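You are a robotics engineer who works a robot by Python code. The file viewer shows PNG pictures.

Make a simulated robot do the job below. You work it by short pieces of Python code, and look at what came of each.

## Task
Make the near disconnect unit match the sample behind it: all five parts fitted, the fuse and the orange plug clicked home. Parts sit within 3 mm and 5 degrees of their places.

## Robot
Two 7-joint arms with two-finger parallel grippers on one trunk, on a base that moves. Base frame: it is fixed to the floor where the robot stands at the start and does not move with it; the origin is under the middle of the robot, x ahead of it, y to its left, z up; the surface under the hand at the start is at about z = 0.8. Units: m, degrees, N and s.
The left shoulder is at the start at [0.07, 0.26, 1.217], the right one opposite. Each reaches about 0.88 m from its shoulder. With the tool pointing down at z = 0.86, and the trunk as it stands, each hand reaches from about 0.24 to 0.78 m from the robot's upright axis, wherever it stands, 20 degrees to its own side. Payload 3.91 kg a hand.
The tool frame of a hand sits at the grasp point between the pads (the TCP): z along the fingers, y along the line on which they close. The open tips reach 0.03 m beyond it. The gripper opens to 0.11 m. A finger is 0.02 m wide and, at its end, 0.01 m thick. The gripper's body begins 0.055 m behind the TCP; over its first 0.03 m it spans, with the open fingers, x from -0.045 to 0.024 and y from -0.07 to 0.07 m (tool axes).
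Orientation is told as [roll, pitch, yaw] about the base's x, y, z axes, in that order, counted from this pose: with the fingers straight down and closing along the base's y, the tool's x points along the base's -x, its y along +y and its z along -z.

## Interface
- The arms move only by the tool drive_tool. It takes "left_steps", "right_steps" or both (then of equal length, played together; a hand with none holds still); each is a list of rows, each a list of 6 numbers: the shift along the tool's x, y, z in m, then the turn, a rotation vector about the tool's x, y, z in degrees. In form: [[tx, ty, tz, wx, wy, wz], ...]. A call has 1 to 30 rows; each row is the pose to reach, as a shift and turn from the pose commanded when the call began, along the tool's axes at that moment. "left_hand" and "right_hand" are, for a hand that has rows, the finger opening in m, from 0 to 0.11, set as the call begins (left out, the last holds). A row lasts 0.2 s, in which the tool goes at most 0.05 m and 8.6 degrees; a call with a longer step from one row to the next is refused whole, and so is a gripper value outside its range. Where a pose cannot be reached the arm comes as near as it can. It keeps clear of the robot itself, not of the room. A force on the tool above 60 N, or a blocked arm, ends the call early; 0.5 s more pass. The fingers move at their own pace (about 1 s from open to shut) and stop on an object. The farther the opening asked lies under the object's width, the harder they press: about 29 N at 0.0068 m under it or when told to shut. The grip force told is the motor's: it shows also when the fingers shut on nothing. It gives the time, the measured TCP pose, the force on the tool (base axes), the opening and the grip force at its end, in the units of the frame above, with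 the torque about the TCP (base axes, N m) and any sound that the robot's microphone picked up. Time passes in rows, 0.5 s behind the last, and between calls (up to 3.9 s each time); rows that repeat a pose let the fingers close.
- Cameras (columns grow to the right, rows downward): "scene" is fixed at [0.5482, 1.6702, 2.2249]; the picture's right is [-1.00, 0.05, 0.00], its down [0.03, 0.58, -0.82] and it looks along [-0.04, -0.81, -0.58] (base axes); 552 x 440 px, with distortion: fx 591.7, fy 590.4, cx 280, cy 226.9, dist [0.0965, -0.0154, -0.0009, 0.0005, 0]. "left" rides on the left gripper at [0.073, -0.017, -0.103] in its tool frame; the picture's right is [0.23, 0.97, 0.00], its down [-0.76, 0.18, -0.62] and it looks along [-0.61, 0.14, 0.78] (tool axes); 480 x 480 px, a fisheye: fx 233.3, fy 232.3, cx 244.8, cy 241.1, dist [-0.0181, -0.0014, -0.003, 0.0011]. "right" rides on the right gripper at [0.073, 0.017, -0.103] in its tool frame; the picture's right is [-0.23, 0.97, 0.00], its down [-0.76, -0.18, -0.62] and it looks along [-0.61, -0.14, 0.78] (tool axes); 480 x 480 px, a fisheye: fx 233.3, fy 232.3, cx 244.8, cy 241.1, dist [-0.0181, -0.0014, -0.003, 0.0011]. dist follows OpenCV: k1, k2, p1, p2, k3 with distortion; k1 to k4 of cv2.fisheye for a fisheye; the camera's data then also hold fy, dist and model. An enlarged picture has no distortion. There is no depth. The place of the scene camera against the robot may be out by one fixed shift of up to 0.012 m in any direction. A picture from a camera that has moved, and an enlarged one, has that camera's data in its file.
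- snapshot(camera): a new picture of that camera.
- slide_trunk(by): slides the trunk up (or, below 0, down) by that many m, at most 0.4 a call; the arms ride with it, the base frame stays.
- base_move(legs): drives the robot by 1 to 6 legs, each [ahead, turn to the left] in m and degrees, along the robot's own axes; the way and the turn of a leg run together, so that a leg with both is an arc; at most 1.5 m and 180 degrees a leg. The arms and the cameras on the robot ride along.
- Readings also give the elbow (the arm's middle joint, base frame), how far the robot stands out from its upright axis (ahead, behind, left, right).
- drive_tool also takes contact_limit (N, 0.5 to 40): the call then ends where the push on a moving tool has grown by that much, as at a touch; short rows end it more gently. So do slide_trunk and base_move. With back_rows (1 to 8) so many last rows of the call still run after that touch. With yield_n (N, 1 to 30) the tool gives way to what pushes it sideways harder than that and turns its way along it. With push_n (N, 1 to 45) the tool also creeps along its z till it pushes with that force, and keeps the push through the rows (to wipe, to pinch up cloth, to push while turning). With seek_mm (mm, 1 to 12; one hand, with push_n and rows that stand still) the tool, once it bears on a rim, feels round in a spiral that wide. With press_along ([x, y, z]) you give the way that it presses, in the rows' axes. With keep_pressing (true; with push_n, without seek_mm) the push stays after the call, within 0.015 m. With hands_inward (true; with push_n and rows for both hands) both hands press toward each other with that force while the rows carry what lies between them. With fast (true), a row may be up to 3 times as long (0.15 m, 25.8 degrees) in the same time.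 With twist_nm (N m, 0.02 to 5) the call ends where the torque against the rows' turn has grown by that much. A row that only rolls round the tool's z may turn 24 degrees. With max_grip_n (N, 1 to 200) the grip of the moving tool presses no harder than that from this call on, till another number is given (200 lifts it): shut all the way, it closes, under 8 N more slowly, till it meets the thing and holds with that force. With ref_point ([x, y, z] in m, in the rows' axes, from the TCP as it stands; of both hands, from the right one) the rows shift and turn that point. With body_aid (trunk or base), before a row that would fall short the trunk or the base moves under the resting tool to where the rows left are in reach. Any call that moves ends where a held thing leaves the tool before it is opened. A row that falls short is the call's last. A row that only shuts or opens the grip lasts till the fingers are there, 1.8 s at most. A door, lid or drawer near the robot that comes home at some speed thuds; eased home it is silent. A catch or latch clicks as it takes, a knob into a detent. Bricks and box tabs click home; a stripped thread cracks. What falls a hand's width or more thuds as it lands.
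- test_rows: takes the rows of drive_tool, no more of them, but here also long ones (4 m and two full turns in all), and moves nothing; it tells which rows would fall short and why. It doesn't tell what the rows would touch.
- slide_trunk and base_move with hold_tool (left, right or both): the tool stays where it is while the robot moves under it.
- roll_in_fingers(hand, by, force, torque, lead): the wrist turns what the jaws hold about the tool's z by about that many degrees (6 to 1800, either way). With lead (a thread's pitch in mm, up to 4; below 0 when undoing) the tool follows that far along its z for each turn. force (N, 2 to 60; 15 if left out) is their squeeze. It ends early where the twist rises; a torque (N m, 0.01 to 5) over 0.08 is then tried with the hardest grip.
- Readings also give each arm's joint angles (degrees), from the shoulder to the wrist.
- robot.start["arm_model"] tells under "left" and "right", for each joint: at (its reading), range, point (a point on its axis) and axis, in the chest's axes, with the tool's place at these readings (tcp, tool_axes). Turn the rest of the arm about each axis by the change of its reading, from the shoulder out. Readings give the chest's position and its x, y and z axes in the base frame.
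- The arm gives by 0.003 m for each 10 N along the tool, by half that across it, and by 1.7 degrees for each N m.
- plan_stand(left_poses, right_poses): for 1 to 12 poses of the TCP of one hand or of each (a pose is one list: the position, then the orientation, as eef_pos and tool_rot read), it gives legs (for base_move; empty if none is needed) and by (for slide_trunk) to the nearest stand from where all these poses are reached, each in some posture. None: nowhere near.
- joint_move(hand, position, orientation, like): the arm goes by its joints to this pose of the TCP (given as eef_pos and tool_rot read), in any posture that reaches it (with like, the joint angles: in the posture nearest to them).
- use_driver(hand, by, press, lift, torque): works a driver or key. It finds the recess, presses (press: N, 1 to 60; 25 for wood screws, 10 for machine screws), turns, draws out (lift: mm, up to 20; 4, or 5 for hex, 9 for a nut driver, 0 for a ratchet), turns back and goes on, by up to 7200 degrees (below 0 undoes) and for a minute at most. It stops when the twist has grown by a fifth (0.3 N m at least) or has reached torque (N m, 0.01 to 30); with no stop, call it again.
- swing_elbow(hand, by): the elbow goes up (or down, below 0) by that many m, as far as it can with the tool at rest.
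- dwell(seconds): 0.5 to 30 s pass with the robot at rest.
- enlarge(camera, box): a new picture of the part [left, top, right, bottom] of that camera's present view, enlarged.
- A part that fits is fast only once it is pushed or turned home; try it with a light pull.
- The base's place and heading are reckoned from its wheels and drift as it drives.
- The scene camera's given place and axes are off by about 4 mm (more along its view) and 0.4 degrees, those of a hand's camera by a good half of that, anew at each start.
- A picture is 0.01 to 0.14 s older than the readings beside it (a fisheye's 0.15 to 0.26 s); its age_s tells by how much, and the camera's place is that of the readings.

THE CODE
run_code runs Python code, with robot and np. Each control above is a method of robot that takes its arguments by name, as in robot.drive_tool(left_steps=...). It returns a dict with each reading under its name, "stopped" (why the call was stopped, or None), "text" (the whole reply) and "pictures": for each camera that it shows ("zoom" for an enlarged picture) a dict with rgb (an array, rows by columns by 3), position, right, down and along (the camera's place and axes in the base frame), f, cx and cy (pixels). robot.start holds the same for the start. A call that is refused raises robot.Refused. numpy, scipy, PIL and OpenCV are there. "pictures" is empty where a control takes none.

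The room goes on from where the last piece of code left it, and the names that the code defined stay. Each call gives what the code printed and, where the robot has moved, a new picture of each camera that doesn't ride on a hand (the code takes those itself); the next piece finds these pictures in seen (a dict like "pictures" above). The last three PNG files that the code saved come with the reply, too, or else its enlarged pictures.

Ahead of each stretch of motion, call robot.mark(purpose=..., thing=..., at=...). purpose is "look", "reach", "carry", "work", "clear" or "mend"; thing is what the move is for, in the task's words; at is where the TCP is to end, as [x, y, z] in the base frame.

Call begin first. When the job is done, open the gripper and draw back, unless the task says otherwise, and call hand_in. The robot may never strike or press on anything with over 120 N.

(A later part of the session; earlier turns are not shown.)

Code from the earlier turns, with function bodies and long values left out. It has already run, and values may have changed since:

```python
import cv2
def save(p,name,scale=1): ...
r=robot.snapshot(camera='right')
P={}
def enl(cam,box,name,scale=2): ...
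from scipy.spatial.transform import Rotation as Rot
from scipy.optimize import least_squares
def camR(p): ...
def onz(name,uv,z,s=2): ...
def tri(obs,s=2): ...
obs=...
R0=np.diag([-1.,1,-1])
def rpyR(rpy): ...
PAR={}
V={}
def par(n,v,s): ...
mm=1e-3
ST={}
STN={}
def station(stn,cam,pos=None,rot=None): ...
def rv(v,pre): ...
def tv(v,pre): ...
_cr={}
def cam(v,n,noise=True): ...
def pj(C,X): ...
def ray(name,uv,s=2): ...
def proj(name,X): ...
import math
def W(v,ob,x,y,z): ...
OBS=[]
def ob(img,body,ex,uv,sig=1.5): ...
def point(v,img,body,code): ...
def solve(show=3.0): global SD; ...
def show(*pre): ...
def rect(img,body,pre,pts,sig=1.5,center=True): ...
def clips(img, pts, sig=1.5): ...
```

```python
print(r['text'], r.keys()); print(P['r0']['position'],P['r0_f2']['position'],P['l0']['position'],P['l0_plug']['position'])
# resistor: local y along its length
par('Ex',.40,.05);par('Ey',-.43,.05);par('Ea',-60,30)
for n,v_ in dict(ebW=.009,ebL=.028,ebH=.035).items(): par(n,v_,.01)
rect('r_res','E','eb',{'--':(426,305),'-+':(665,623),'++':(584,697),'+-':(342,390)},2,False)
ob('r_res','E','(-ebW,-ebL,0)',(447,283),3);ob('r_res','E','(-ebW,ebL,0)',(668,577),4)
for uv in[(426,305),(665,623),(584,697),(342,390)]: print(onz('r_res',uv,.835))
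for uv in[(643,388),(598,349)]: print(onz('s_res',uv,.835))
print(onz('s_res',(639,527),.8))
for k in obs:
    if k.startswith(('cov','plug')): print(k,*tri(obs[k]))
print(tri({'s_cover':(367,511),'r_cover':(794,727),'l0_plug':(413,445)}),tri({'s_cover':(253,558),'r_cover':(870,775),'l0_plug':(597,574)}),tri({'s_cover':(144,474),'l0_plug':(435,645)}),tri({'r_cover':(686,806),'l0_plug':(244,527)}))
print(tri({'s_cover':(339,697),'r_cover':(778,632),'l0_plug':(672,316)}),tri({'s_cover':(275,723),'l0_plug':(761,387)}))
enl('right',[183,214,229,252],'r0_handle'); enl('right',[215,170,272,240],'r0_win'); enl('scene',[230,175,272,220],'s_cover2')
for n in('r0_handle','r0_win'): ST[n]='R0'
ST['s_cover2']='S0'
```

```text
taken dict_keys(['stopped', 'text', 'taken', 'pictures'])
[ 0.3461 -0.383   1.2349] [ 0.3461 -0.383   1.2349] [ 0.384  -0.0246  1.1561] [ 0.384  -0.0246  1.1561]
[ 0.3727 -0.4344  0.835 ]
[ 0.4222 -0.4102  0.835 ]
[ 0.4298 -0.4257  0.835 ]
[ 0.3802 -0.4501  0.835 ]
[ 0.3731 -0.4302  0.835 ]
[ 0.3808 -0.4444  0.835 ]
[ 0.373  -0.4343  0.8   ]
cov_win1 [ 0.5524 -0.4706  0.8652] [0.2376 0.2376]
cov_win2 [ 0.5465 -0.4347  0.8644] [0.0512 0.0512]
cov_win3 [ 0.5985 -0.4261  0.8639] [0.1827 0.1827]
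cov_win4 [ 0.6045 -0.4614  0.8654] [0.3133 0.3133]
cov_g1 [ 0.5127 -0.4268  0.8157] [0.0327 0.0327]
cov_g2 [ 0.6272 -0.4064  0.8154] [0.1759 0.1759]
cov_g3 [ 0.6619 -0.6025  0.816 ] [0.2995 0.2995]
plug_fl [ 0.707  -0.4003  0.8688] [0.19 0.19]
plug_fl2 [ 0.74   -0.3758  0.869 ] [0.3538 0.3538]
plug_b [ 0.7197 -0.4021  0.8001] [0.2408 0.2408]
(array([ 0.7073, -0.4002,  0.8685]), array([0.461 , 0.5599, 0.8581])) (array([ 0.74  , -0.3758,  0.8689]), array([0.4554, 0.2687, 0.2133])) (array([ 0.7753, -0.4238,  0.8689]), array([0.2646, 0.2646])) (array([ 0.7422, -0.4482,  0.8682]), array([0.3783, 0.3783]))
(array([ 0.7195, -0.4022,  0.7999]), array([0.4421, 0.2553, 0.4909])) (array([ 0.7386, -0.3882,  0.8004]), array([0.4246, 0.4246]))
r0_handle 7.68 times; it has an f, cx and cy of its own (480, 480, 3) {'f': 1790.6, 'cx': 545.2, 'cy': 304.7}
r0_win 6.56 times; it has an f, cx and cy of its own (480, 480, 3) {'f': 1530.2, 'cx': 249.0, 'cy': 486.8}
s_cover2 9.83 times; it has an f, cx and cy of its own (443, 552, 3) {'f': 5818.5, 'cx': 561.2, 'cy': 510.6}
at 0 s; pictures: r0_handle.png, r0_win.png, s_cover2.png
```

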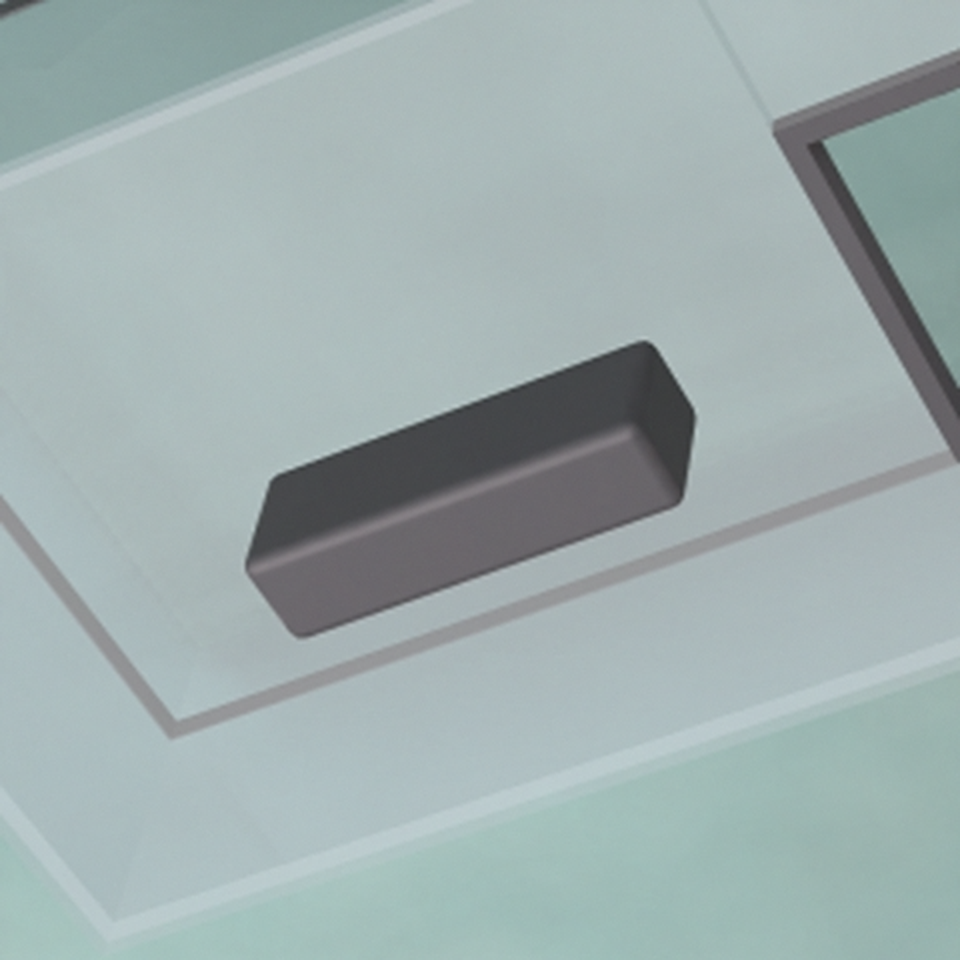

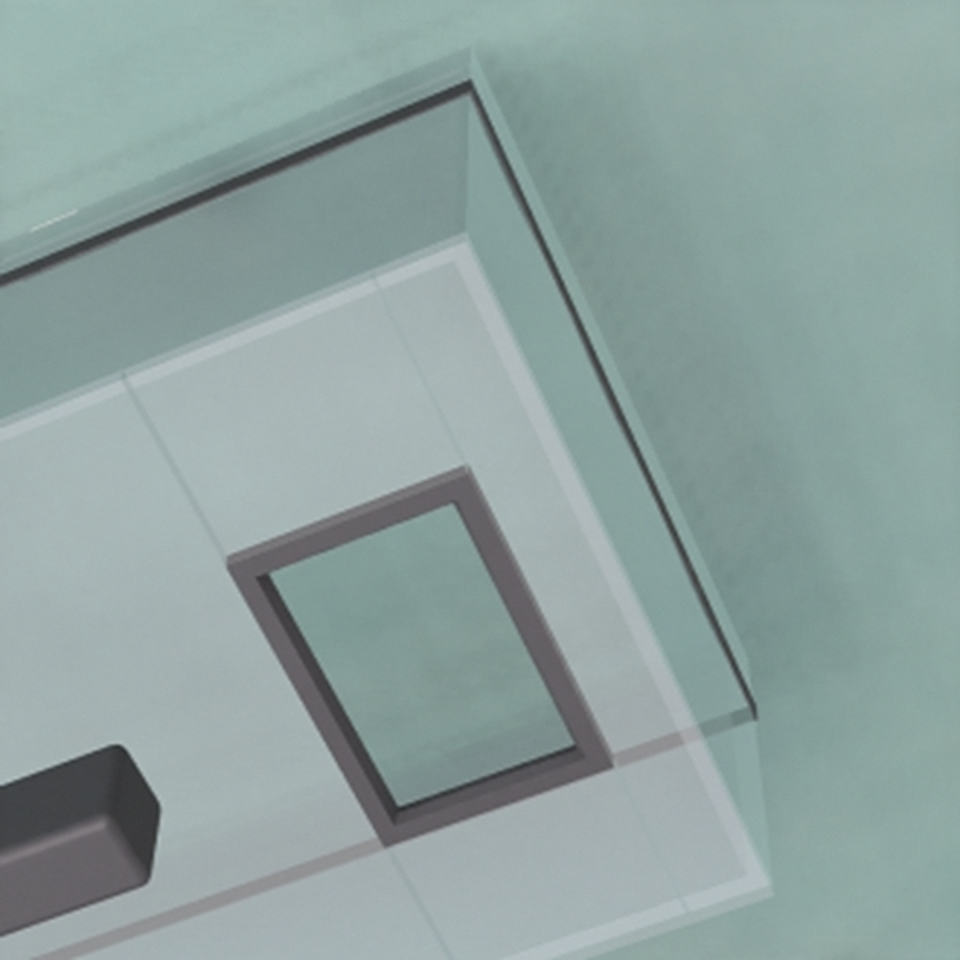

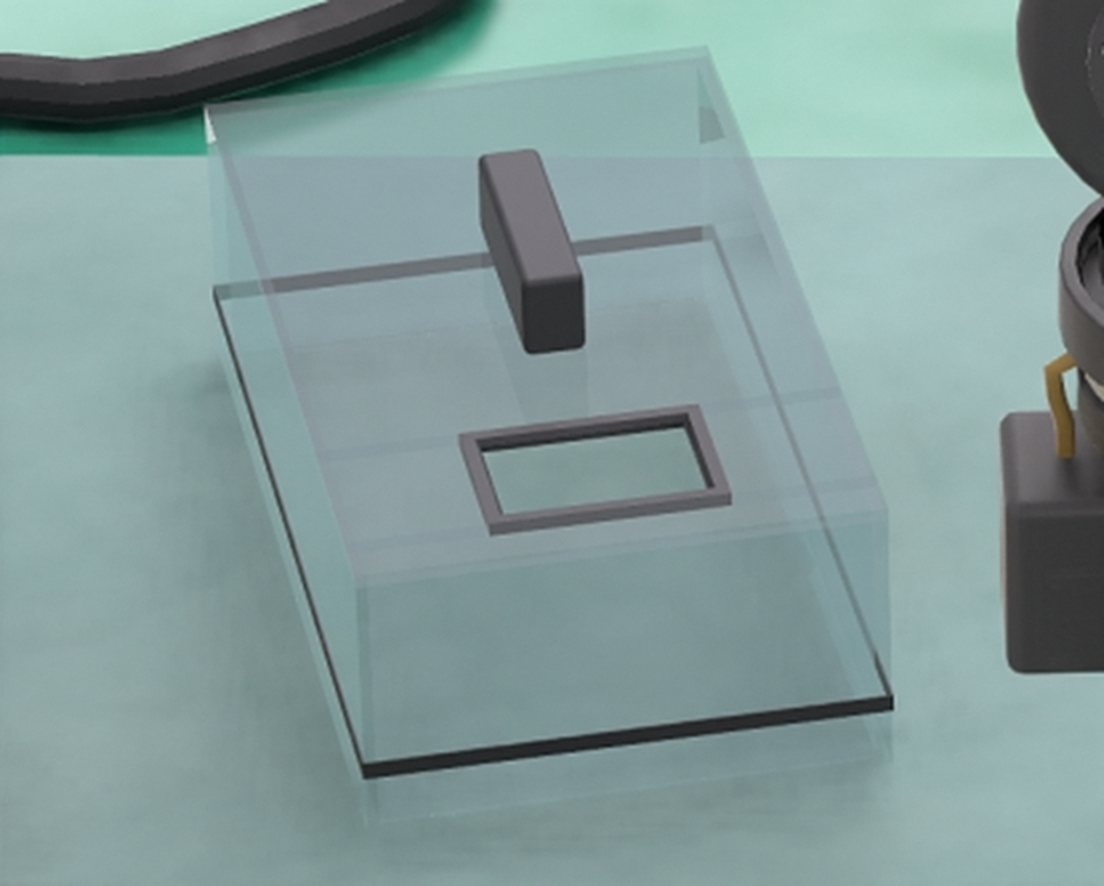

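```python
ob('s_res','E','(-ebW,-ebL,ebH)',(644,389),3);ob('s_res','E','(-ebW,-ebL,0)',(639,527),3);ob('s_res','E','(ebW,-ebL,ebH)',(597,347),3)
par('Kx',.587,.05);par('Ky',-.515,.05);par('Ka',-170,20)
for n,v_ in dict(kwX=0,kwY=-.068,kwW=.026,kwL=.018,kwH=.065,kiW=.022,kiL=.014,kgW=.058,kgL=.1,kgH=.016,ktW=.058,ktL=.1,ktH=.064,khX=0,khY=.005,khW=.006,khL=.025,khH=.084).items(): par(n,v_,.01)
rect('r0_win','K','kw',{'++':(227,567),'+-':(469,474),'--':(613,765),'-+':(385,847)},2)
rect('s_cover2','K','kw',{'++':(698,405),'+-':(731,494),'--':(490,526),'-+':(459,436)},2)
def kin(img,pts,body='K',sig=2):
    for k,uv in pts.items(): ob(img,body,f'(kwX{k[0]}kiW,kwY{k[1]}kiL,kwH)',uv,sig)
kin('r0_win',{'++':(255,578),'+-':(455,501),'--':(583,755),'-+':(395,824)})
rect('s_cover2','K','kg',{'+-':(894,702),'--':(363,772),'-+':(214,294),'++':(714,232)},2,False)
rect('r0_win','K','kg',{'+-':(471,86),'--':(757,713)},2,False); rect('r0_handle','K','kg',{'-+':(174,731)},2,False)
rect('s_cover2','K','kt',{'++':(709,46),'-+':(204,104),'+-':(888,512),'--':(355,585)},3,False)
rect('r0_win','K','kt',{'+-':(466,240),'--':(773,892)},3,False); rect('r0_handle','K','kt',{'-+':(109,942)},3,False)
rect('r0_handle','K','kh',{'++':(242,567),'+-':(634,425),'--':(685,503),'-+':(297,642)},4)
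rect('s_cover2','K','kh',{'++':(538,148),'+-':(583,277),'--':(524,284),'-+':(478,155)},4)
par('Px',.741,.05);par('Py',-.412,.05);par('Pa',-54,20)
for n,v_ in dict(pfW=.03,pfL=.02,pfH=.069,pbW=.02,pbL=.012,phW=.025,phL=.008,phH=.093).items(): par(n,v_,.01)
rect('s_cover','P','pf',{'--':(367,511),'-+':(253,558),'++':(144,474)},2,False)
rect('r_cover','P','pf',{'--':(794,727),'-+':(870,775),'+-':(686,806)},2,False)
rect('l0_plug','P','pf',{'--':(413,445),'-+':(597,574),'++':(435,645),'+-':(244,527)},2,False)
for img,ex,uv in(('s_cover','(-pbW,-pbL,0)',(339,697)),('r_cover','(-pbW,-pbL,0)',(778,632)),('l0_plug','(-pbW,-pbL,0)',(672,316)),('s_cover','(-pbW,pbL,0)',(275,723)),('l0_plug','(-pbW,pbL,0)',(761,387)),('s_cover','(pbW,pbL,0)',(201,665)),('r_cover','(pbW,-pbL,0)',(710,686))): ob(img,'P',ex,uv,2)
rect('s_cover','P','ph',{'--':(316,440),'-+':(271,459),'++':(183,391),'+-':(228,375)},3,False)
rect('l0_plug','P','ph',{'--':(340,570),'-+':(418,626),'++':(285,686),'+-':(203,635)},4,False)
solve(); show('t','U','E','e','K','k','P','p','C','F')
# the sample: heights of the fitted parts
for nm,uv in(('bolt1',(327,762)),('bolt2',(677,763))): print(nm,onz('s_sample',uv,V['tz']+V['ubH']))
for nm,uv in(('bolt3',(129,536)),('bolt4',(109,796))): print(nm,onz('r0_f2',uv,V['tz']+V['ubH']))
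print('stud',tri({'s_sample':(545,508),'r0_f2':(862,661)}))
print('edge',onz('l_near',(700,2),.8),onz('l_near',(958,120),.8),onz('r_near',(2,165),.8))
Lp=[[.4647,.2048,.848,0,0,49.6],[.470,-.089,.856,0,0,-3.2],[.697,.114,.84,0,0,82],[.491,-.159,.848,0,0,86.8]]
Rp=[[.401,-.43,.847,0,0,26],[.4376,-.156,.855,0,0,86.8],[.588,-.52,.897,0,0,-80],[.467,-.148,.905,0,0,86.8],[.741,-.412,.90,0,0,-54],[.463,-.2206,.98,0,0,-3.2]]
print(robot.plan_stand(left_poses=Lp,right_poses=Rp)['text'])
print(robot.plan_stand(left_poses=Lp)['text'])
print(robot.plan_stand(right_poses=Rp[:4])['text'])
enl('scene',[150,320,470,440],'s_base');ST['s_base']='S0'
```

```text
rms 0.4784394951081121
tz=799.61±1.14
Ux=467.14±0.48 Uy=-153.05±0.24 Ua=-3.21±0.08
Ex=402.10±0.55 Ey=-430.68±0.41 Ea=-63.89±0.29
ebW=8.74±0.14 ebL=27.80±0.15 ebH=31.82±0.68
Kx=588.74±0.80 Ky=-515.24±0.69 Ka=-169.74±0.10
kwX=-0.10±0.22 kwY=-67.51±0.32 kwW=26.32±0.14 kwL=18.46±0.15 kwH=64.78±0.43 kiW=23.12±0.18 kiL=15.27±0.16 kgW=58.20±0.20 kgL=99.94±0.30 kgH=15.20±0.45 ktW=57.78±0.26 ktL=99.49±0.37 ktH=64.10±0.54 khX=-0.06±0.36 khY=5.21±0.44 khW=6.53±0.24 khL=27.51±0.26 khH=84.35±0.65
Px=742.13±0.94 Py=-412.26±0.66 Pa=-53.94±0.28
pfW=29.94±0.27 pfL=20.45±0.17 pfH=68.96±0.35 pbW=20.37±0.39 pbL=11.92±0.24 phW=23.88±0.47 phL=8.10±0.29 phH=95.74±0.44
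Cx=464.88±0.62 Cy=204.52±0.67 Ca=49.67±0.21
Fx=697.29±0.90 Fy=113.99±0.62 Fa=-8.00±0.21
bolt1 [ 0.7538 -0.0338  0.8099]
bolt2 [ 0.6539 -0.0285  0.8099]
bolt3 [ 0.6411 -0.2573  0.8099]
bolt4 [ 0.7404 -0.2628  0.8099]
stud (array([ 0.6898, -0.0816,  0.8618]), array([0.536, 0.536]))
edge [ 0.3025 -0.118   0.8   ] [ 0.3061 -0.041   0.8   ] [ 0.2914 -0.2967  0.8   ]
legs: [[0.0, -14.0], [0.3092, 0.0], [0.0, 14.0]]
by: 0.2
legs: [[0.0, -26.6], [0.1677, 0.0], [0.0, 26.6]]
by: 0.0
legs: [[0.075, 0.0]]
by: 0.0
s_base 1.74 times; it has an f, cx and cy of its own (443, 552, 3) {'f': 1030.7, 'cx': 225.0, 'cy': 52.6}
at 0 s; pictures: scene, s_base.png
```

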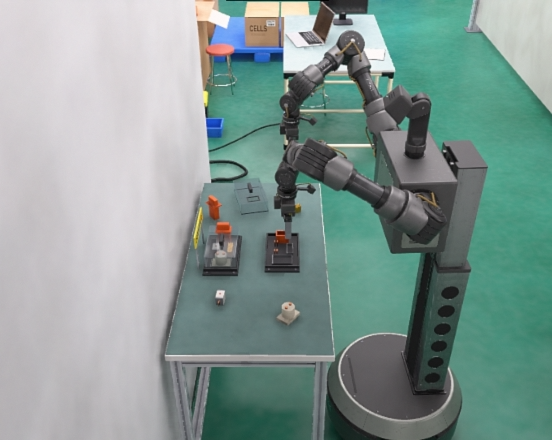

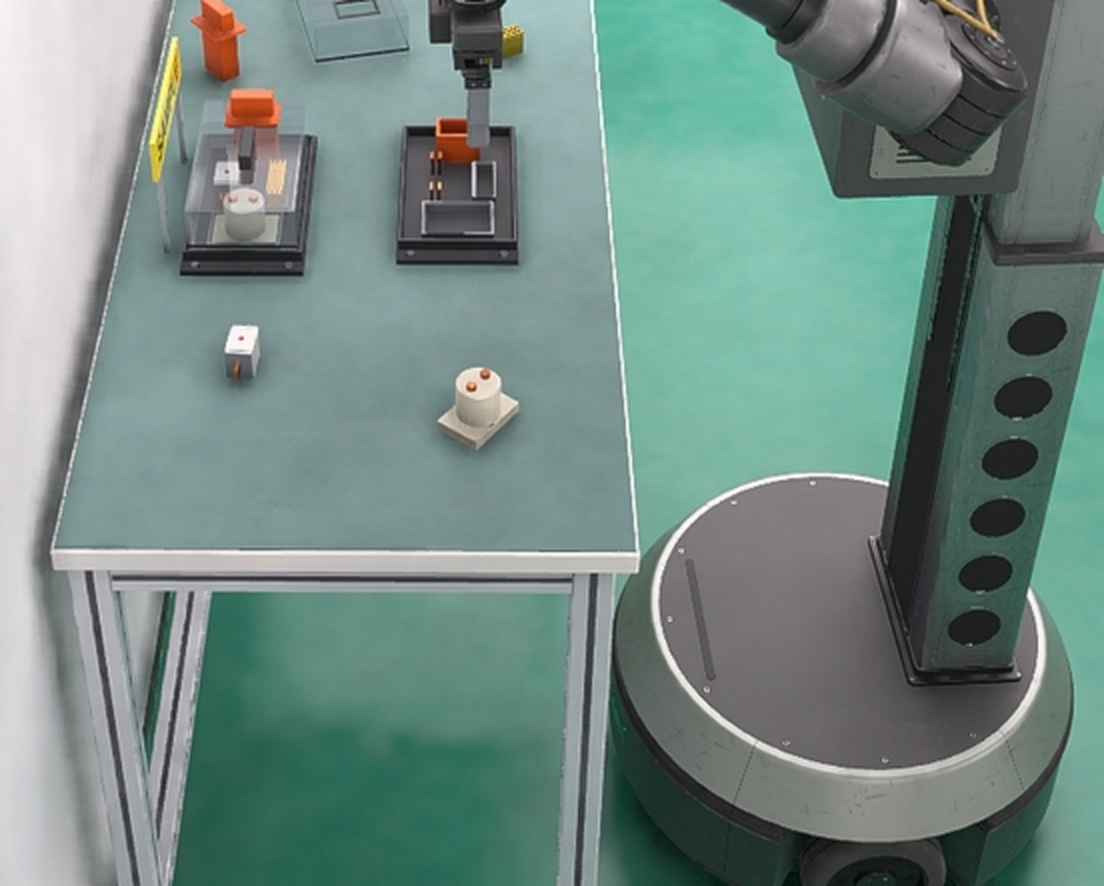

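```python
AM=robot.start['arm_model']
def fk(h,q):
    m=AM[h]; R=np.eye(3); t=np.zeros(3); pts=[];axs=[]
    for i in range(7):
        p=np.array(m['point'][i]); a=np.array(m['axis'][i]); a=a/np.linalg.norm(a)
        pts.append(R@p+t); axs.append(R@a)
        Ri=cv2.Rodrigues(a*np.radians(q[i]-m['at'][i]))[0]
        t=t+R@(p-Ri@p); R=R@Ri
    return R@np.array(m['tcp'])+t,R@np.array(m['tool_axes']).T,np.array(pts),np.array(axs)
def ik(h,pos,R,q0,chest=np.array([0,0,1.2179]),w=2e-5):
    rg=np.array(AM[h]['range']); q0=np.clip(q0,rg[:,0]+2.1,rg[:,1]-2.1)
    def f(q):
        p,Rq,_,_=fk(h,q); return np.r_[p+chest-pos,0.2*cv2.Rodrigues(Rq@R.T)[0].ravel(),w*(q-q0)]
    s=least_squares(f,q0,bounds=(rg[:,0]+2,rg[:,1]-2),x_scale=30,max_nfev=60); return s.x,np.linalg.norm(s.fun[:6])*1000
def follow(h,poses,q0,p0,y0,chest):
    q=np.array(q0);p0=np.array(p0)
    for ps in poses:
        for t in np.linspace(0,1,7)[1:]:
            q,e=ik(h,p0+(np.array(ps[:3])-p0)*t,rpyR([0,0,y0+(ps[5]-y0)*t]),q,chest)
        p0=np.array(ps[:3]);y0=ps[5]; print(h,ps,np.round(q),round(e,1),np.round(fk(h,q)[2][3]+chest,2))
for dx in(0,.1,.15):
    print('dx',dx); ch=np.array([dx,0,1.2179])
    follow('left',Lp,robot.start['left_joint angles'],np.array(robot.start['left_eef_pos'])+[dx,0,0],0,ch)
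    follow('right',Rp[:2]+[[.588,-.52,.897,0,0,100],[.467,-.148,.905,0,0,266.8],[.741,-.412,.90,0,0,126],[.463,-.2206,.98,0,0,176.8]],robot.start['right_joint angles'],np.array(robot.start['right_eef_pos'])+[dx,0,0],0,ch)
print(onz('s_base',(592,575),.765),onz('s_base',(90,573),.765))
for z in(.1,.2): print(onz('s_base',(192,600),z),onz('s_base',(150,800),z))
print(proj('s_base',[[.37,.45,.15],[.34,-.1,.15],[.32,-.5,.15]]))
```

```text
dx 0
left [0.4647, 0.2048, 0.848, 0, 0, 49.6] [  99.   23. -129.  110.  -54.   -4. -138.] 0.0 [0.43 0.39 1.25]
left [0.47, -0.089, 0.856, 0, 0, -3.2] [ 100.  -21. -130.   79.  -48.   17. -170.] 1.2 [0.41 0.1  1.26]
left [0.697, 0.114, 0.84, 0, 0, 82] [  84.  -12. -145.   22.  -54.   44. -135.] 8.8 [0.43 0.17 1.15]
left [0.491, -0.159, 0.848, 0, 0, 86.8] [  77.  -21.  -91.   53.  -80.  -12. -111.] 22.8 [0.4  0.1  1.14]
right [0.401, -0.43, 0.847, 0, 0, 26] [-62. 138.   9. 117. -26.  -4. 121.] 0.0 [ 0.34 -0.51  1.32]
right [0.4376, -0.156, 0.855, 0, 0, 86.8] [-64. 145.  35. 128. -29.  -5.  82.] 109.6 [ 0.37 -0.46  1.34]
right [0.588, -0.52, 0.897, 0, 0, 100] [-64. 145.   7.  79. -22.  29.  38.] 21.7 [ 0.36 -0.47  1.33]
right [0.467, -0.148, 0.905, 0, 0, 266.8] [-64. 145.  44. 125. -37.  -0. -95.] 93.0 [ 0.37 -0.46  1.34]
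right [0.741, -0.412, 0.9, 0, 0, 126] [-64. 145.  24.  79. -24.  19.  16.] 119.8 [ 0.37 -0.47  1.33]
right [0.463, -0.2206, 0.98, 0, 0, 176.8] [-64. 145.  57. 122. -60.   8.  -3.] 22.3 [ 0.37 -0.46  1.35]
dx 0.1
left [0.4647, 0.2048, 0.848, 0, 0, 49.6] [  96.   25. -127.  130.  -59.  -17. -122.] 0.0 [0.52 0.4  1.24]
left [0.47, -0.089, 0.856, 0, 0, -3.2] [  92.  -18. -113.   95.  -66.   -0. -161.] 0.0 [0.52 0.12 1.22]
left [0.697, 0.114, 0.84, 0, 0, 82] [  90.    6. -118.   67.  -64.   10. -124.] 0.0 [0.55 0.27 1.2 ]
left [0.491, -0.159, 0.848, 0, 0, 86.8] [ 77. -21. -96.  74. -82. -11. -88.] 14.1 [0.5  0.1  1.14]
right [0.401, -0.43, 0.847, 0, 0, 26] [-60. 124.   8. 133. -35. -19. 118.] 0.0 [ 0.37 -0.57  1.3 ]
right [0.4376, -0.156, 0.855, 0, 0, 86.8] [-64. 145.  32. 140. -28. -13.  87.] 105.6 [ 0.47 -0.46  1.33]
right [0.588, -0.52, 0.897, 0, 0, 100] [-58. 134.  12.  94. -35.  18.  32.] 0.0 [ 0.41 -0.53  1.33]
right [0.467, -0.148, 0.905, 0, 0, 266.8] [-64. 145.  44. 138. -39.  -7. -86.] 84.0 [ 0.47 -0.46  1.34]
right [0.741, -0.412, 0.9, 0, 0, 126] [-64. 145.  23.  85. -31.  20.  16.] 57.0 [ 0.47 -0.47  1.33]
right [0.463, -0.2206, 0.98, 0, 0, 176.8] [-64. 145.  60. 142. -62.   2.  15.] 12.7 [ 0.47 -0.45  1.35]
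dx 0.15
left [0.4647, 0.2048, 0.848, 0, 0, 49.6] [  96.   21. -131.  139.  -58.  -25. -111.] 0.0 [0.58 0.37 1.23]
left [0.47, -0.089, 0.856, 0, 0, -3.2] [  93.  -21. -115.  103.  -64.   -3. -150.] 0.0 [0.56 0.1  1.23]
left [0.697, 0.114, 0.84, 0, 0, 82] [  92.   10. -119.   84.  -62.    5. -114.] 0.0 [0.6  0.3  1.21]
left [0.491, -0.159, 0.848, 0, 0, 86.8] [ 76. -21. -97.  84. -82. -13. -78.] 18.1 [0.55 0.1  1.13]
right [0.401, -0.43, 0.847, 0, 0, 26] [-59. 113.  10. 139. -43. -26. 116.] 0.0 [ 0.37 -0.61  1.27]
right [0.4376, -0.156, 0.855, 0, 0, 86.8] [-64. 145.  29. 142. -26. -11.  86.] 112.3 [ 0.52 -0.46  1.33]
right [0.588, -0.52, 0.897, 0, 0, 100] [-52. 130.   6. 104. -34.  12.  33.] 0.0 [ 0.44 -0.55  1.35]
right [0.467, -0.148, 0.905, 0, 0, 266.8] [-64. 145.  42. 142. -37.  -7. -84.] 87.6 [ 0.52 -0.46  1.34]
right [0.741, -0.412, 0.9, 0, 0, 126] [-64. 145.  23.  89. -34.  19.  17.] 28.7 [ 0.52 -0.47  1.33]
right [0.463, -0.2206, 0.98, 0, 0, 176.8] [-64. 145.  59. 142. -60.   8.  15.] 37.1 [ 0.52 -0.46  1.35]
[0.3694 0.377  0.765 ] [0.8328 0.3526 0.765 ]
[ 0.8197 -0.1952  0.1   ] [0.8525 0.1146 0.1   ]
[ 0.8072 -0.1073  0.2   ] [0.8385 0.188  0.2   ]
[[ 576.9186 1020.9459]
 [ 559.5453  617.367 ]
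 [ 548.9442  400.3419]]
at 0 s; pictures: none, as the robot has not moved
```

```python
def ikm(h,pos,R,q0,base,it=120,gain=1.0):
    # damped IK with a null-space push away from the joint limits; base=(x,y,heading,chest z)
    Rb=Rot.from_euler('z',base[2],degrees=True).as_matrix(); pos=Rb.T@(np.array(pos)-[base[0],base[1],base[3]]); R=Rb.T@R
    rg=np.array(AM[h]['range']); q=np.array(q0,float)
    for k in range(it):
        p,Rq,pts,axs=fk(h,q); e=np.r_[pos-p,0.2*cv2.Rodrigues(R@Rq.T)[0].ravel()]
        J=np.vstack([np.cross(axs,p-pts).T,0.2*axs.T])
        g=(np.exp(-(q-rg[:,0])/8)-np.exp(-(rg[:,1]-q)/8))*0.15*gain*(k<it-8)
        act=np.ones(7)
        for _ in range(3):
            Ja=J*act; Ji=Ja.T@np.linalg.inv(Ja@Ja.T+1e-4*np.eye(6))
            dq=np.degrees(Ji@e+(np.diag(act)-Ji@Ja)@g); m=np.abs(dq).max()
            if m>8: dq*=8/m
            bad=((q+dq<rg[:,0])|(q+dq>rg[:,1]))&(act>0)
            if not bad.any(): break
            act[bad]=0
        q=np.clip(q+dq,rg[:,0],rg[:,1])
    return q,np.linalg.norm(e)*1000,np.minimum(q-rg[:,0],rg[:,1]-q)
Rp=[[.402,-.43,.847,0,0,26],[.4376,-.156,.855,0,0,86.8],[.588,-.52,.897,0,0,100],[.467,-.148,.905,0,0,266.8],[.742,-.412,.90,0,0,126],[.742,-.412,1.0,0,0,126],[.463,-.2206,.908,0,0,176.8]]
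def evalb(base,verbose=False):
    out=[]
    for h,ps_,q0 in(('left',Lp,robot.start['left_joint angles']),('right',Rp,robot.start['right_joint angles']),('right',Rp,[110,30,120,100,50,0,100])):
        q=q0;row=[]
        for ps in ps_:
            q,e,m=ikm(h,ps[:3],rpyR(ps[3:]),q,base,it=70); row.append(-round(e) if e>1 else round(m[:6].min()))
            if verbose: print(h,ps,np.round(q),round(e,1))
        out.append(row)
    print(base,out)
for b in[(0,0,0),(.1,0,0),(.15,0,0),(.15,-.02,-15),(.15,-.075,0)]:
    for cz in(1.218,1.12,1.02,1.32): evalb(b+(cz,))
```

```text
(0, 0, 0, 1.218) [[24, 1, -9, -19], [3, -112, -19, -84, -112, -80, -46], [18, -75, 22, -84, -33, -29, -33]]
(0, 0, 0, 1.12) [[23, 3, 0, -26], [19, -70, 5, -54, -81, -76, -24], [18, -76, 21, -80, -31, -37, -40]]
(0, 0, 0, 1.02) [[23, 5, -3, -29], [19, -44, 2, -46, -93, -92, -10], [16, -103, 19, -77, -39, -57, -42]]
(0, 0, 0, 1.32) [[24, -17, -30, -32], [-85, -184, -89, -143, -169, -111, -102], [18, -68, 23, -67, -46, -31, -131]]
(0.1, 0, 0, 1.218) [[14, 5, 22, -20], [7, -112, 7, -84, -51, -17, -42], [12, -76, 25, -88, 19, 19, -43]]
(0.1, 0, 0, 1.12) [[5, 6, 22, -26], [3, -68, 18, -59, -21, -20, -7], [3, -81, 25, -87, 17, 14, -40]]
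(0.1, 0, 0, 1.02) [[3, 9, 21, -3], [1, -35, 14, -41, -17, -39, 2], [1, -100, 25, -88, 14, 0, -46]]
(0.1, 0, 0, 1.32) [[24, 2, 25, -9], [-70, -183, -54, -137, -110, -47, -93], [18, -86, 24, -82, 20, 21, -36]]
(0.15, 0, 0, 1.218) [[5, 3, 23, -27], [5, -106, 13, -86, -21, 2, -48], [5, -74, 25, -76, 18, 18, -41]]
(0.15, 0, 0, 1.12) [[-30, 4, 23, -33], [-16, -75, 24, -68, 2, 0, -42], [-28, -98, 27, -84, 18, 19, -60]]
(0.15, 0, 0, 1.02) [[-38, 7, 24, -6], [-23, -55, 18, -48, 0, -19, -45], [-37, -121, 26, -92, 18, 14, -58]]
(0.15, 0, 0, 1.32) [[20, 3, 24, -14], [-59, -225, -38, -143, -85, -20, -99], [17, -71, 24, -83, 20, 18, -34]]
(0.15, -0.02, -15, 1.218) [[-31, 16, 24, 11], [-28, -171, -22, -146, -119, -87, -97], [6, -150, 11, -152, 8, 8, -113]]
(0.15, -0.02, -15, 1.12) [[-69, 16, 21, 12], [3, -126, 4, -117, -92, -81, -66], [3, -159, 10, -152, 8, 8, -113]]
(0.15, -0.02, -15, 1.02) [[-81, 15, 20, 14], [1, -118, 3, -101, -82, -92, -58], [1, -162, 11, -157, 8, -13, -110]]
(0.15, -0.02, -15, 1.32) [[10, 17, 27, 12], [-112, -242, -90, -201, -177, -120, -153], [5, -142, 12, -215, 13, 8, -107]]
(0.15, -0.075, 0, 1.218) [[4, 12, 24, 5], [-41, -152, 9, -132, -47, -13, -88], [-23, -118, 18, -126, 9, 9, -90]]
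(0.15, -0.075, 0, 1.12) [[-28, 13, 23, 6], [-45, -115, 20, -110, -17, -16, -71], [-59, -140, 17, -145, 9, 10, -95]]
(0.15, -0.075, 0, 1.02) [[-38, 17, 22, 9], [-55, -100, 16, -97, -6, -28, -48], [-69, -151, 16, -143, 10, 12, -99]]
(0.15, -0.075, 0, 1.32) [[19, 12, 26, 6], [-100, -232, -37, -187, -100, -37, -135], [12, -199, 18, -229, 11, 9, -87]]
at 0 s; pictures: none, as the robot has not moved
```

```python
def evalb(base,verbose=False):
    out=[]
    for h,ps_,q0 in(('left',Lp,robot.start['left_joint angles']),('right',Rp,[100,25,-120,100,-55,0,130])):
        q=q0;row=[]
        for ps in ps_:
            q,e,m=ikm(h,ps[:3],rpyR(ps[3:]),q,base,it=90); row.append(-round(e) if e>1 else round(m[:6].min()))
            if verbose: print(h,ps,np.round(q),round(e,1))
        out.append(row)
    print(base,out)
for b in[(0,0,0),(.1,0,0),(.1,0,-8),(.1,-.01,-14),(.06,-.005,-10),(.06,-.01,-16),(.12,-.02,-20),(0,0,-14)]:
    for cz in(1.218,1.28): evalb(b+(cz,))
evalb((.08,-.008,-12,1.218),True)
```

```text
(0, 0, 0, 1.218) [[24, 1, -9, -19], [20, 24, 18, 25, -32, -32, 23]]
(0, 0, 0, 1.28) [[25, -20, -22, -26], [26, 24, 22, 25, -38, -34, 23]]
(0.1, 0, 0, 1.218) [[14, 5, 23, -19], [12, 11, 17, 12, 19, 14, 7]]
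(0.1, 0, 0, 1.28) [[22, 3, 24, -12], [20, 19, 22, 18, 21, 17, 13]]
(0.1, 0, -8, 1.218) [[7, 12, 24, 5], [17, 18, 19, 19, 14, 10, 15]]
(0.1, 0, -8, 1.28) [[15, 11, 25, 5], [24, 23, 23, 24, 7, 14, 20]]
(0.1, -0.01, -14, 1.218) [[2, 18, 24, 12], [20, 24, 20, 24, -7, -7, 21]]
(0.1, -0.01, -14, 1.28) [[11, 18, 26, 12], [25, 23, 24, 23, -16, -7, 24]]
(0.06, -0.005, -10, 1.218) [[12, 16, 23, 8], [21, 24, 20, 26, -24, -23, 24]]
(0.06, -0.005, -10, 1.28) [[20, 14, 25, 8], [25, 24, 23, 25, -27, -19, 23]]
(0.06, -0.01, -16, 1.218) [[7, 23, 24, 16], [22, 23, 20, 21, -42, -39, 24]]
(0.06, -0.01, -16, 1.28) [[16, 22, 26, 15], [25, 23, 22, 21, -45, -37, 25]]
(0.12, -0.02, -20, 1.218) [[-24, 23, 23, 17], [21, 18, 21, 17, -12, -11, 23]]
(0.12, -0.02, -20, 1.28) [[4, 23, 26, 18], [24, 18, 24, 17, -20, -12, 23]]
(0, 0, -14, 1.218) [[21, 18, 23, 13], [23, 24, 6, 23, -74, -76, 24]]
(0, 0, -14, 1.28) [[25, 14, 24, 12], [26, 24, -1, 22, -78, -68, -99]]
left [0.4647, 0.2048, 0.848, 0, 0, 49.6] [  93.   42. -126.  137.  -64.  -22. -120.] 0.0
left [0.47, -0.089, 0.856, 0, 0, -3.2] [  96.   -6. -120.  106.  -59.   -2. -151.] 0.0
left [0.697, 0.114, 0.84, 0, 0, 82] [  93.   24. -121.   81.  -60.    7. -118.] 0.0
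left [0.491, -0.159, 0.848, 0, 0, 86.8] [  91.  -13. -115.   88.  -64.    2.  -71.] 0.0
right [0.402, -0.43, 0.847, 0, 0, 26] [  95.   51. -123.  121.  -63.  -12.  118.] 0.0
right [0.4376, -0.156, 0.855, 0, 0, 86.8] [  96.    4. -121.  118.  -60.   -9.  102.] 0.0
right [0.588, -0.52, 0.897, 0, 0, 100] [  99.   36. -125.   72.  -64.   16.   16.] 0.0
right [0.467, -0.148, 0.905, 0, 0, 266.8] [ 104.    3. -120.  116.  -58.    1.  -79.] 0.0
right [0.742, -0.412, 0.9, 0, 0, 126] [  91.    3. -140.   27.  -58.   43.   -9.] 17.8
right [0.742, -0.412, 1.0, 0, 0, 126] [  99.    0. -147.   25.  -65.   55.  -14.] 14.2
right [0.463, -0.2206, 0.908, 0, 0, 176.8] [ 104.   15. -121.  121.  -60.   -2.    3.] 0.0
(0.08, -0.008, -12, 1.218) [[7, 17, 24, 10], [21, 24, 20, 26, -18, -14, 23]]
at 0 s; pictures: none, as the robot has not moved
```

```python
for d,a in[(.11,-9),(.12,-10),(.13,-10),(.13,-12),(.14,-12)]:
    for cz in(1.218,1.28,1.31): evalb((d*np.cos(np.radians(a/2)),d*np.sin(np.radians(a/2)),a,cz))
```

```text
(np.float64(0.10966090671064407), np.float64(-0.008630500530062944), -9, 1.218) [[4, 13, 24, 7], [15, 17, 20, 19, 18, 13, 14]]
(np.float64(0.10966090671064407), np.float64(-0.008630500530062944), -9, 1.28) [[13, 13, 25, 7], [23, 22, 23, 24, 14, 16, 20]]
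(np.float64(0.10966090671064407), np.float64(-0.008630500530062944), -9, 1.31) [[18, 13, 26, 7], [27, 22, 25, 24, 8, 17, 23]]
(np.float64(0.11954336377100946), np.float64(-0.010458689129718979), -10, 1.218) [[1, 14, 24, 7], [14, 17, 20, 18, 18, 14, 13]]
(np.float64(0.11954336377100946), np.float64(-0.010458689129718979), -10, 1.28) [[11, 14, 25, 7], [22, 22, 23, 24, 19, 17, 19]]
(np.float64(0.11954336377100946), np.float64(-0.010458689129718979), -10, 1.31) [[16, 14, 26, 8], [26, 22, 25, 23, 14, 18, 22]]
(np.float64(0.12950531075192692), np.float64(-0.011330246557195563), -10, 1.218) [[0, 13, 24, 7], [12, 15, 20, 16, 19, 15, 11]]
(np.float64(0.12950531075192692), np.float64(-0.011330246557195563), -10, 1.28) [[9, 13, 25, 7], [20, 22, 23, 22, 21, 18, 17]]
(np.float64(0.12950531075192692), np.float64(-0.011330246557195563), -10, 1.31) [[14, 13, 26, 7], [25, 22, 25, 23, 22, 19, 21]]
(np.float64(0.12928784639787552), np.float64(-0.013588700224794952), -12, 1.218) [[-15, 15, 24, 9], [13, 17, 20, 18, 18, 15, 13]]
(np.float64(0.12928784639787552), np.float64(-0.013588700224794952), -12, 1.28) [[8, 15, 26, 9], [21, 22, 24, 24, 19, 17, 19]]
(np.float64(0.12928784639787552), np.float64(-0.013588700224794952), -12, 1.31) [[13, 15, 27, 9], [26, 22, 25, 23, 15, 18, 22]]
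(np.float64(0.13923306535155827), np.float64(-0.014633984857471487), -12, 1.218) [[-20, 14, 24, 8], [12, 15, 20, 17, 19, 16, 11]]
(np.float64(0.13923306535155827), np.float64(-0.014633984857471487), -12, 1.28) [[6, 15, 26, 9], [20, 22, 24, 22, 21, 18, 17]]
(np.float64(0.13923306535155827), np.float64(-0.014633984857471487), -12, 1.31) [[12, 15, 26, 9], [24, 21, 25, 23, 22, 19, 21]]
at 0 s; pictures: none, as the robot has not moved
```

```python
LAST={}
def rep(r,hands=('left','right')):
    LAST.update({k:v for k,v in r.items() if k!='pictures'})
    print('stopped:',r['stopped'],'t',r.get('time'))
    for h in hands: print(h,r[h+'_eef_pos'],r[h+'_tool_rot'],'F',r[h+'_ft_force'],'T',r[h+'_wrist_torque'],'w',r[h+'_grip_width'],'g',r[h+'_grasp_force'],r[h+'_joint angles'])
    for k,v in r.items():
        if k not in robot.start: print('  ',k,':',v)
    print('chest',r['chest position'],r['robot x, y, heading'])
robot.mark(purpose='reach',thing='contactor (first of the five parts)',at=[0.57,-0.11,1.054])
r=robot.base_move(legs=[[0.125,-11]]); rep(r); print(r['text'])
for h in('left','right'):
    s=robot.snapshot(camera=h)['pictures'][h]; P[h[0]+'1']=s; save(s,h[0]+'1.png',2)
    Rt=rpyR(r[h+'_tool_rot']); print(Rt.T@(s['position']-np.array(r[h+'_eef_pos']))); print((Rt.T@camR(s)).T)
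```

```text
stopped: None t 1.9
left [0.5709, -0.1088, 1.0524] [0.0, 0.0, -11.2] F [0.1, 0.6, 0.4] T [-0.02, -0.04, -0.01] w 0.1102 g 0.1 [123.0, -3.0, -115.3, 101.8, -56.8, 27.0, -164.6]
right [0.4553, -0.4865, 1.1344] [0.1, -0.1, -11.4] F [-0.3, 0.0, -0.7] T [-0.03, -0.01, -0.04] w 0.11 g 0.1 [-21.1, 139.2, 20.8, 121.3, -56.1, 32.8, 150.2]
chest [0.1228, -0.0121, 1.2171] [0.1206, -0.0105, -11.2]
time: 1.9
left_eef_pos: [0.5709, -0.1088, 1.0524]
left_tool_rot: [0.0, 0.0, -11.2]
left_ft_force: [0.1, 0.6, 0.4]
left_wrist_torque: [-0.02, -0.04, -0.01]
left_grip_width: 0.1102
left_grasp_force: 0.1
left_joint angles: [123.0, -3.0, -115.3, 101.8, -56.8, 27.0, -164.6]
left_elbow: [0.5552, 0.1204, 1.4107]
right_eef_pos: [0.4553, -0.4865, 1.1344]
right_tool_rot: [0.1, -0.1, -11.4]
right_ft_force: [-0.3, 0.0, -0.7]
right_wrist_torque: [-0.03, -0.01, -0.04]
right_grip_width: 0.11
right_grasp_force: 0.1
right_joint angles: [-21.1, 139.2, 20.8, 121.3, -56.1, 32.8, 150.2]
right_elbow: [0.2261, -0.5387, 1.4818]
trunk travel left (down, up): [-0.727, 0.213]
robot x, y, heading: [0.1206, -0.0105, -11.2]
stands out: [0.505, 0.284, 0.323, 0.581]
chest position: [0.1228, -0.0121, 1.2171]
chest axes: [[0.9808, -0.1952, 0.0007], [0.1952, 0.9808, -0.0002], [-0.0007, 0.0003, 1.0]]
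[ 0.0739 -0.0158 -0.1047]
[[ 0.2257  0.9742 -0.0018]
 [-0.7627  0.1756 -0.6224]
 [-0.6061  0.1418  0.7827]]
[ 0.0734  0.0169 -0.1023]
[[-0.2231  0.9748  0.0019]
 [-0.7633 -0.1735 -0.6223]
 [-0.6063 -0.1403  0.7828]]
at 2 s; pictures: scene, l1.png, r1.png
```

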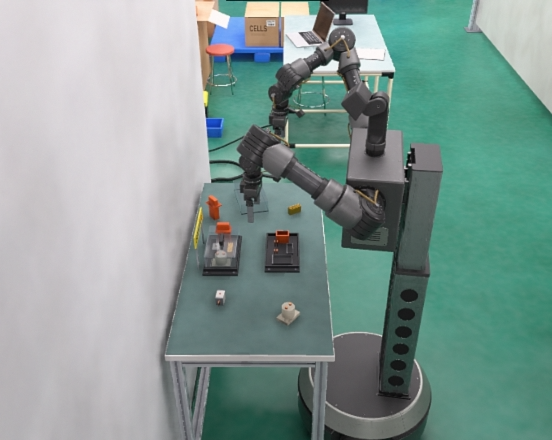

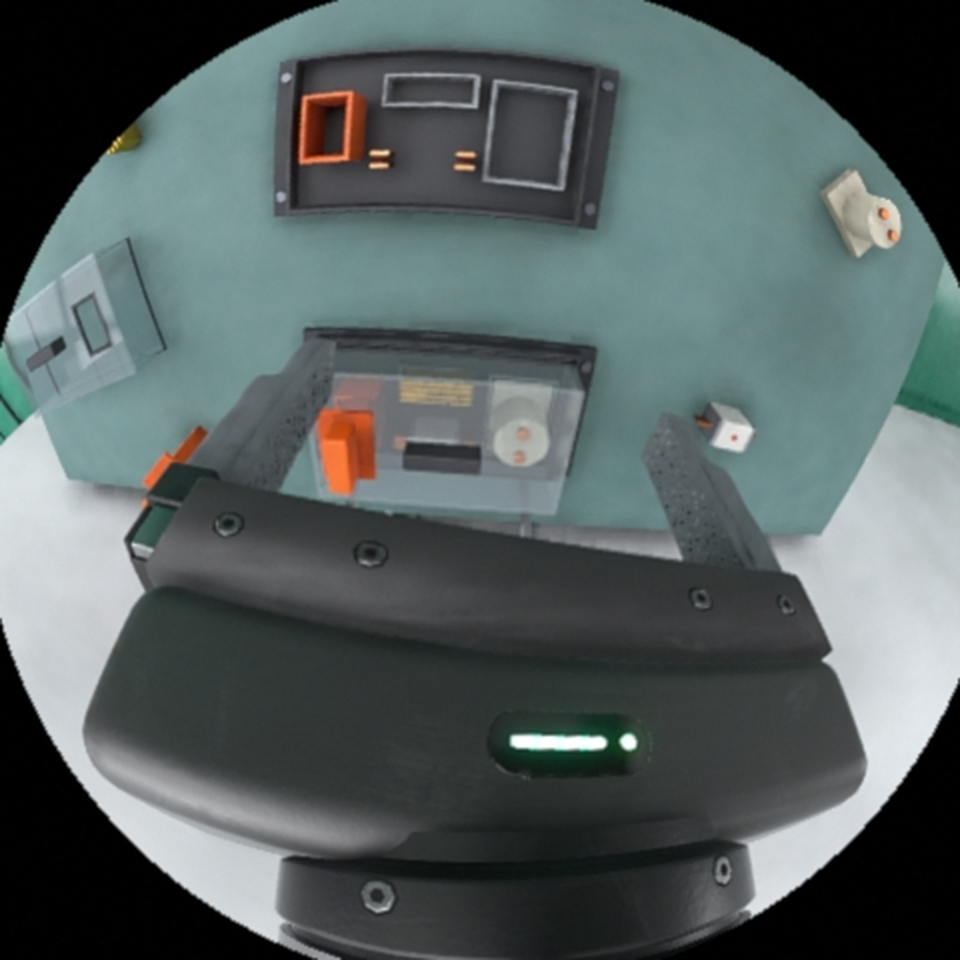

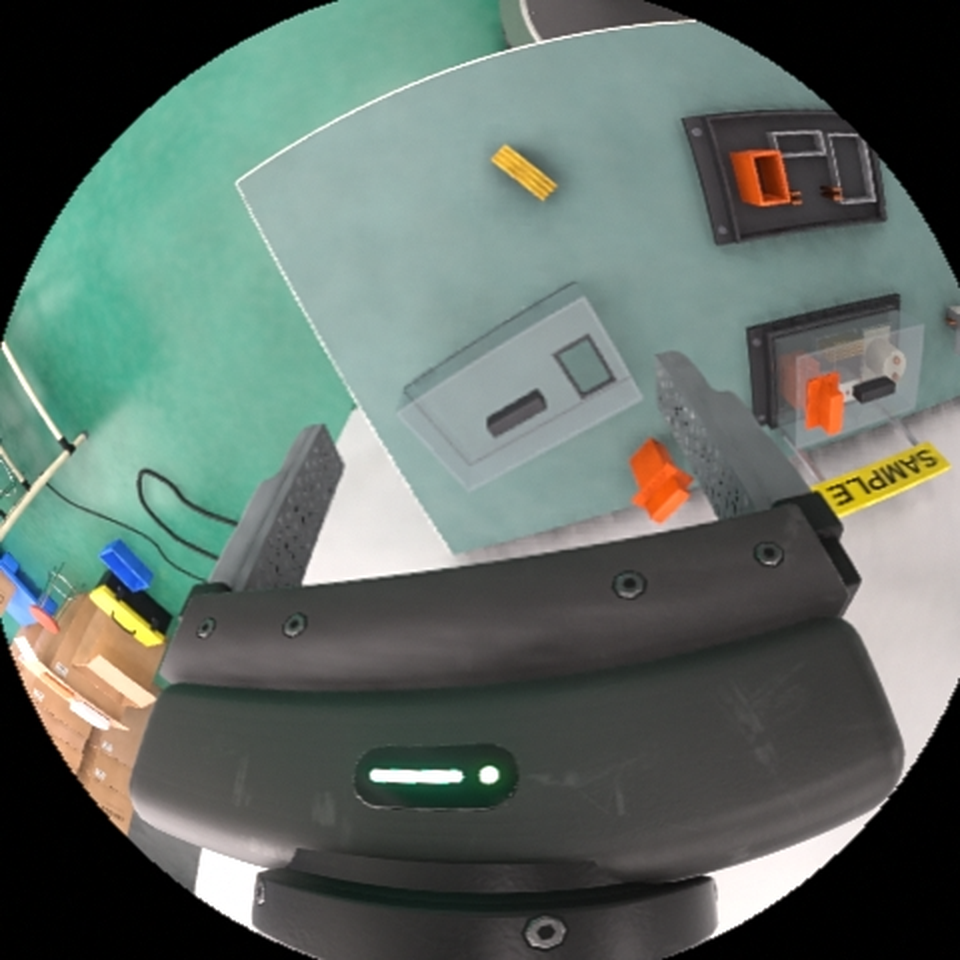

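```python
def mount(c):
    s=1 if c=='L' else -1
    al=np.array([-0.6060,0.1412*s,0.7828]); al/=np.linalg.norm(al); ri=np.array([al[1],-al[0],0]); ri/=np.linalg.norm(ri)
    return np.array([0.073,-0.017*s,-0.1028]),np.array([ri,np.cross(al,ri),al]).T
MT={c:mount(c) for c in 'LR'}
par('Dx',0,.004);par('Dy',0,.004);par('Da',0,.4)
def avgpose(c,rd,pic):
    h={'L':'left','R':'right'}[c]; R1=rpyR(rd[h+'_tool_rot']); R2=camR(pic)@MT[c][1].T
    R=Rot.from_matrix([R1,R2]).mean().as_matrix()
    return (np.array(rd[h+'_eef_pos'])+pic['position']-R@MT[c][0])/2,R
def station(stn,c,rd=None,pic=None,drift=True):
    pos,R=avgpose(c,rd,pic); STN[stn]=(c,pos,R,drift)
    for a in 'xyz': par(stn+'_t'+a,0,0.6*mm); par(stn+'_r'+a,0,0.06)
DC=np.array([.122,-.012,0])
def Rz(a):
    a=math.radians(a); c,s=math.cos(a),math.sin(a); return np.array([[c,-s,0],[s,c,0],[0,0,1.]])
def toW(v,p,R):   # robot's reckoned frame -> my world frame
    Q=Rz(v['Da']); return DC+Q@(p-DC)+[v['Dx'],v['Dy'],0],Q@R
def toolpose(v,stn):
    c,pos,R,dr=STN[stn]; p=pos+tv(v,stn+'_t'); R=rv(v,stn+'_r')@R
    return toW(v,p,R) if dr else (p,R)
def cam(v,n):
    p=P[n]; stn=ST[n]; c=STN[stn][0]
    if c=='S':
        if n not in _cr: _cr[n]=camR(p)
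        Rn=_cr[n]; o=p['position']
    else:
        tp,tR=toolpose(v,stn); o=tp+tR@MT[c][0]; Rn=tR@MT[c][1]
    return o+Rn@tv(v,c+'t'),Rn@rv(v,c+'r'),p['f']*(1+v[c+'f']),p['cx'],p['cy']
HELD={}  # body name -> held in the tool (6 params)
def heldpose(v,body,stn):
    tp,tR=toolpose(v,stn); p0,Rr=HELD[body]
    return tp+tR@(p0+tv(v,body+'_t')),tR@rv(v,body+'_r')@Rr
def point(v,img,body,code):
    q=eval(code,{},v)
    if body=='T':
        tp,tR=toolpose(v,ST[img]); return tp+tR@np.array(q)
    if body in HELD:
        p,R=heldpose(v,body,TS.get((img,body),ST[img])); return p+R@np.array(q)
    if body=='W': return np.array(q)
    return W(v,body,*q)
TS={}
station('L0','L',robot.start,P['l0'],False);station('R0','R',robot.start,P['r0'],False)
station('L1','L',r,P['l1']);station('R1','R',r,P['r1'])
CUR={'left':'L1','right':'R1','scene':'S0'}
ST['l1']='L1';ST['r1']='R1'
FULL={'left':'l1','right':'r1','scene':'s_full'}; P['s_full']=robot.start['pictures']['scene']; ST['s_full']='S0'
def pix(camn,X):
    n=FULL[camn]; o,R,f,cx,cy=cam(V,n); p=P[n]; c=(np.atleast_2d(X)-o)@R
    K=np.array([[p['f'],0,cx],[0,p['fy'],cy],[0,0,1.]])
    if camn=='scene': return cv2.projectPoints(c,np.zeros(3),np.zeros(3),K,np.array(p['dist']))[0].reshape(-1,2)
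    return cv2.fisheye.projectPoints(c.reshape(-1,1,3),np.zeros(3),np.zeros(3),K,np.array(p['dist']))[0].reshape(-1,2)
def look(camn,X,name,pad=4):
    uv=pix(camn,np.array(X)); lo=uv.min(0)-pad; hi=uv.max(0)+pad; lim=(551,439) if camn=='scene' else (479,479)
    box=[int(max(lo[0],0)),int(max(lo[1],0)),int(min(hi[0],lim[0])),int(min(hi[1],lim[1]))]
    enl(camn,box,name); ST[name]=CUR[camn]; _cr.pop(name,None)
def box(body,x0,x1,y0,y1,z0,z1): return [W(V,body,x,y,z) for x in(x0,x1) for y in(y0,y1) for z in(z0,z1)]
look('left',box('U',-.042,.04,-.085,.092,.02,.04),'l1_unit',0)
look('left',[[.66,-.24,.87],[.74,-.24,.9],[.74,-.05,.87],[.64,-.04,.82]],'l1_sample')
look('right',box('U',-.05,.05,-.115,.04,.01,.045),'r1_unit',0)
```

```text
l1_unit 2.25 times; it has an f, cx and cy of its own (480, 480, 3) {'f': 524.4, 'cx': 330.9, 'cy': 782.3}
l1_sample 3.16 times; it has an f, cx and cy of its own (480, 480, 3) {'f': 736.3, 'cx': 324.0, 'cy': 322.5}
r1_unit 1.28 times; it has an f, cx and cy of its own (480, 480, 3) {'f': 298.2, 'cx': -159.8, 'cy': 639.4}
at 2 s; pictures: l1_unit.png, l1_sample.png, r1_unit.png
```

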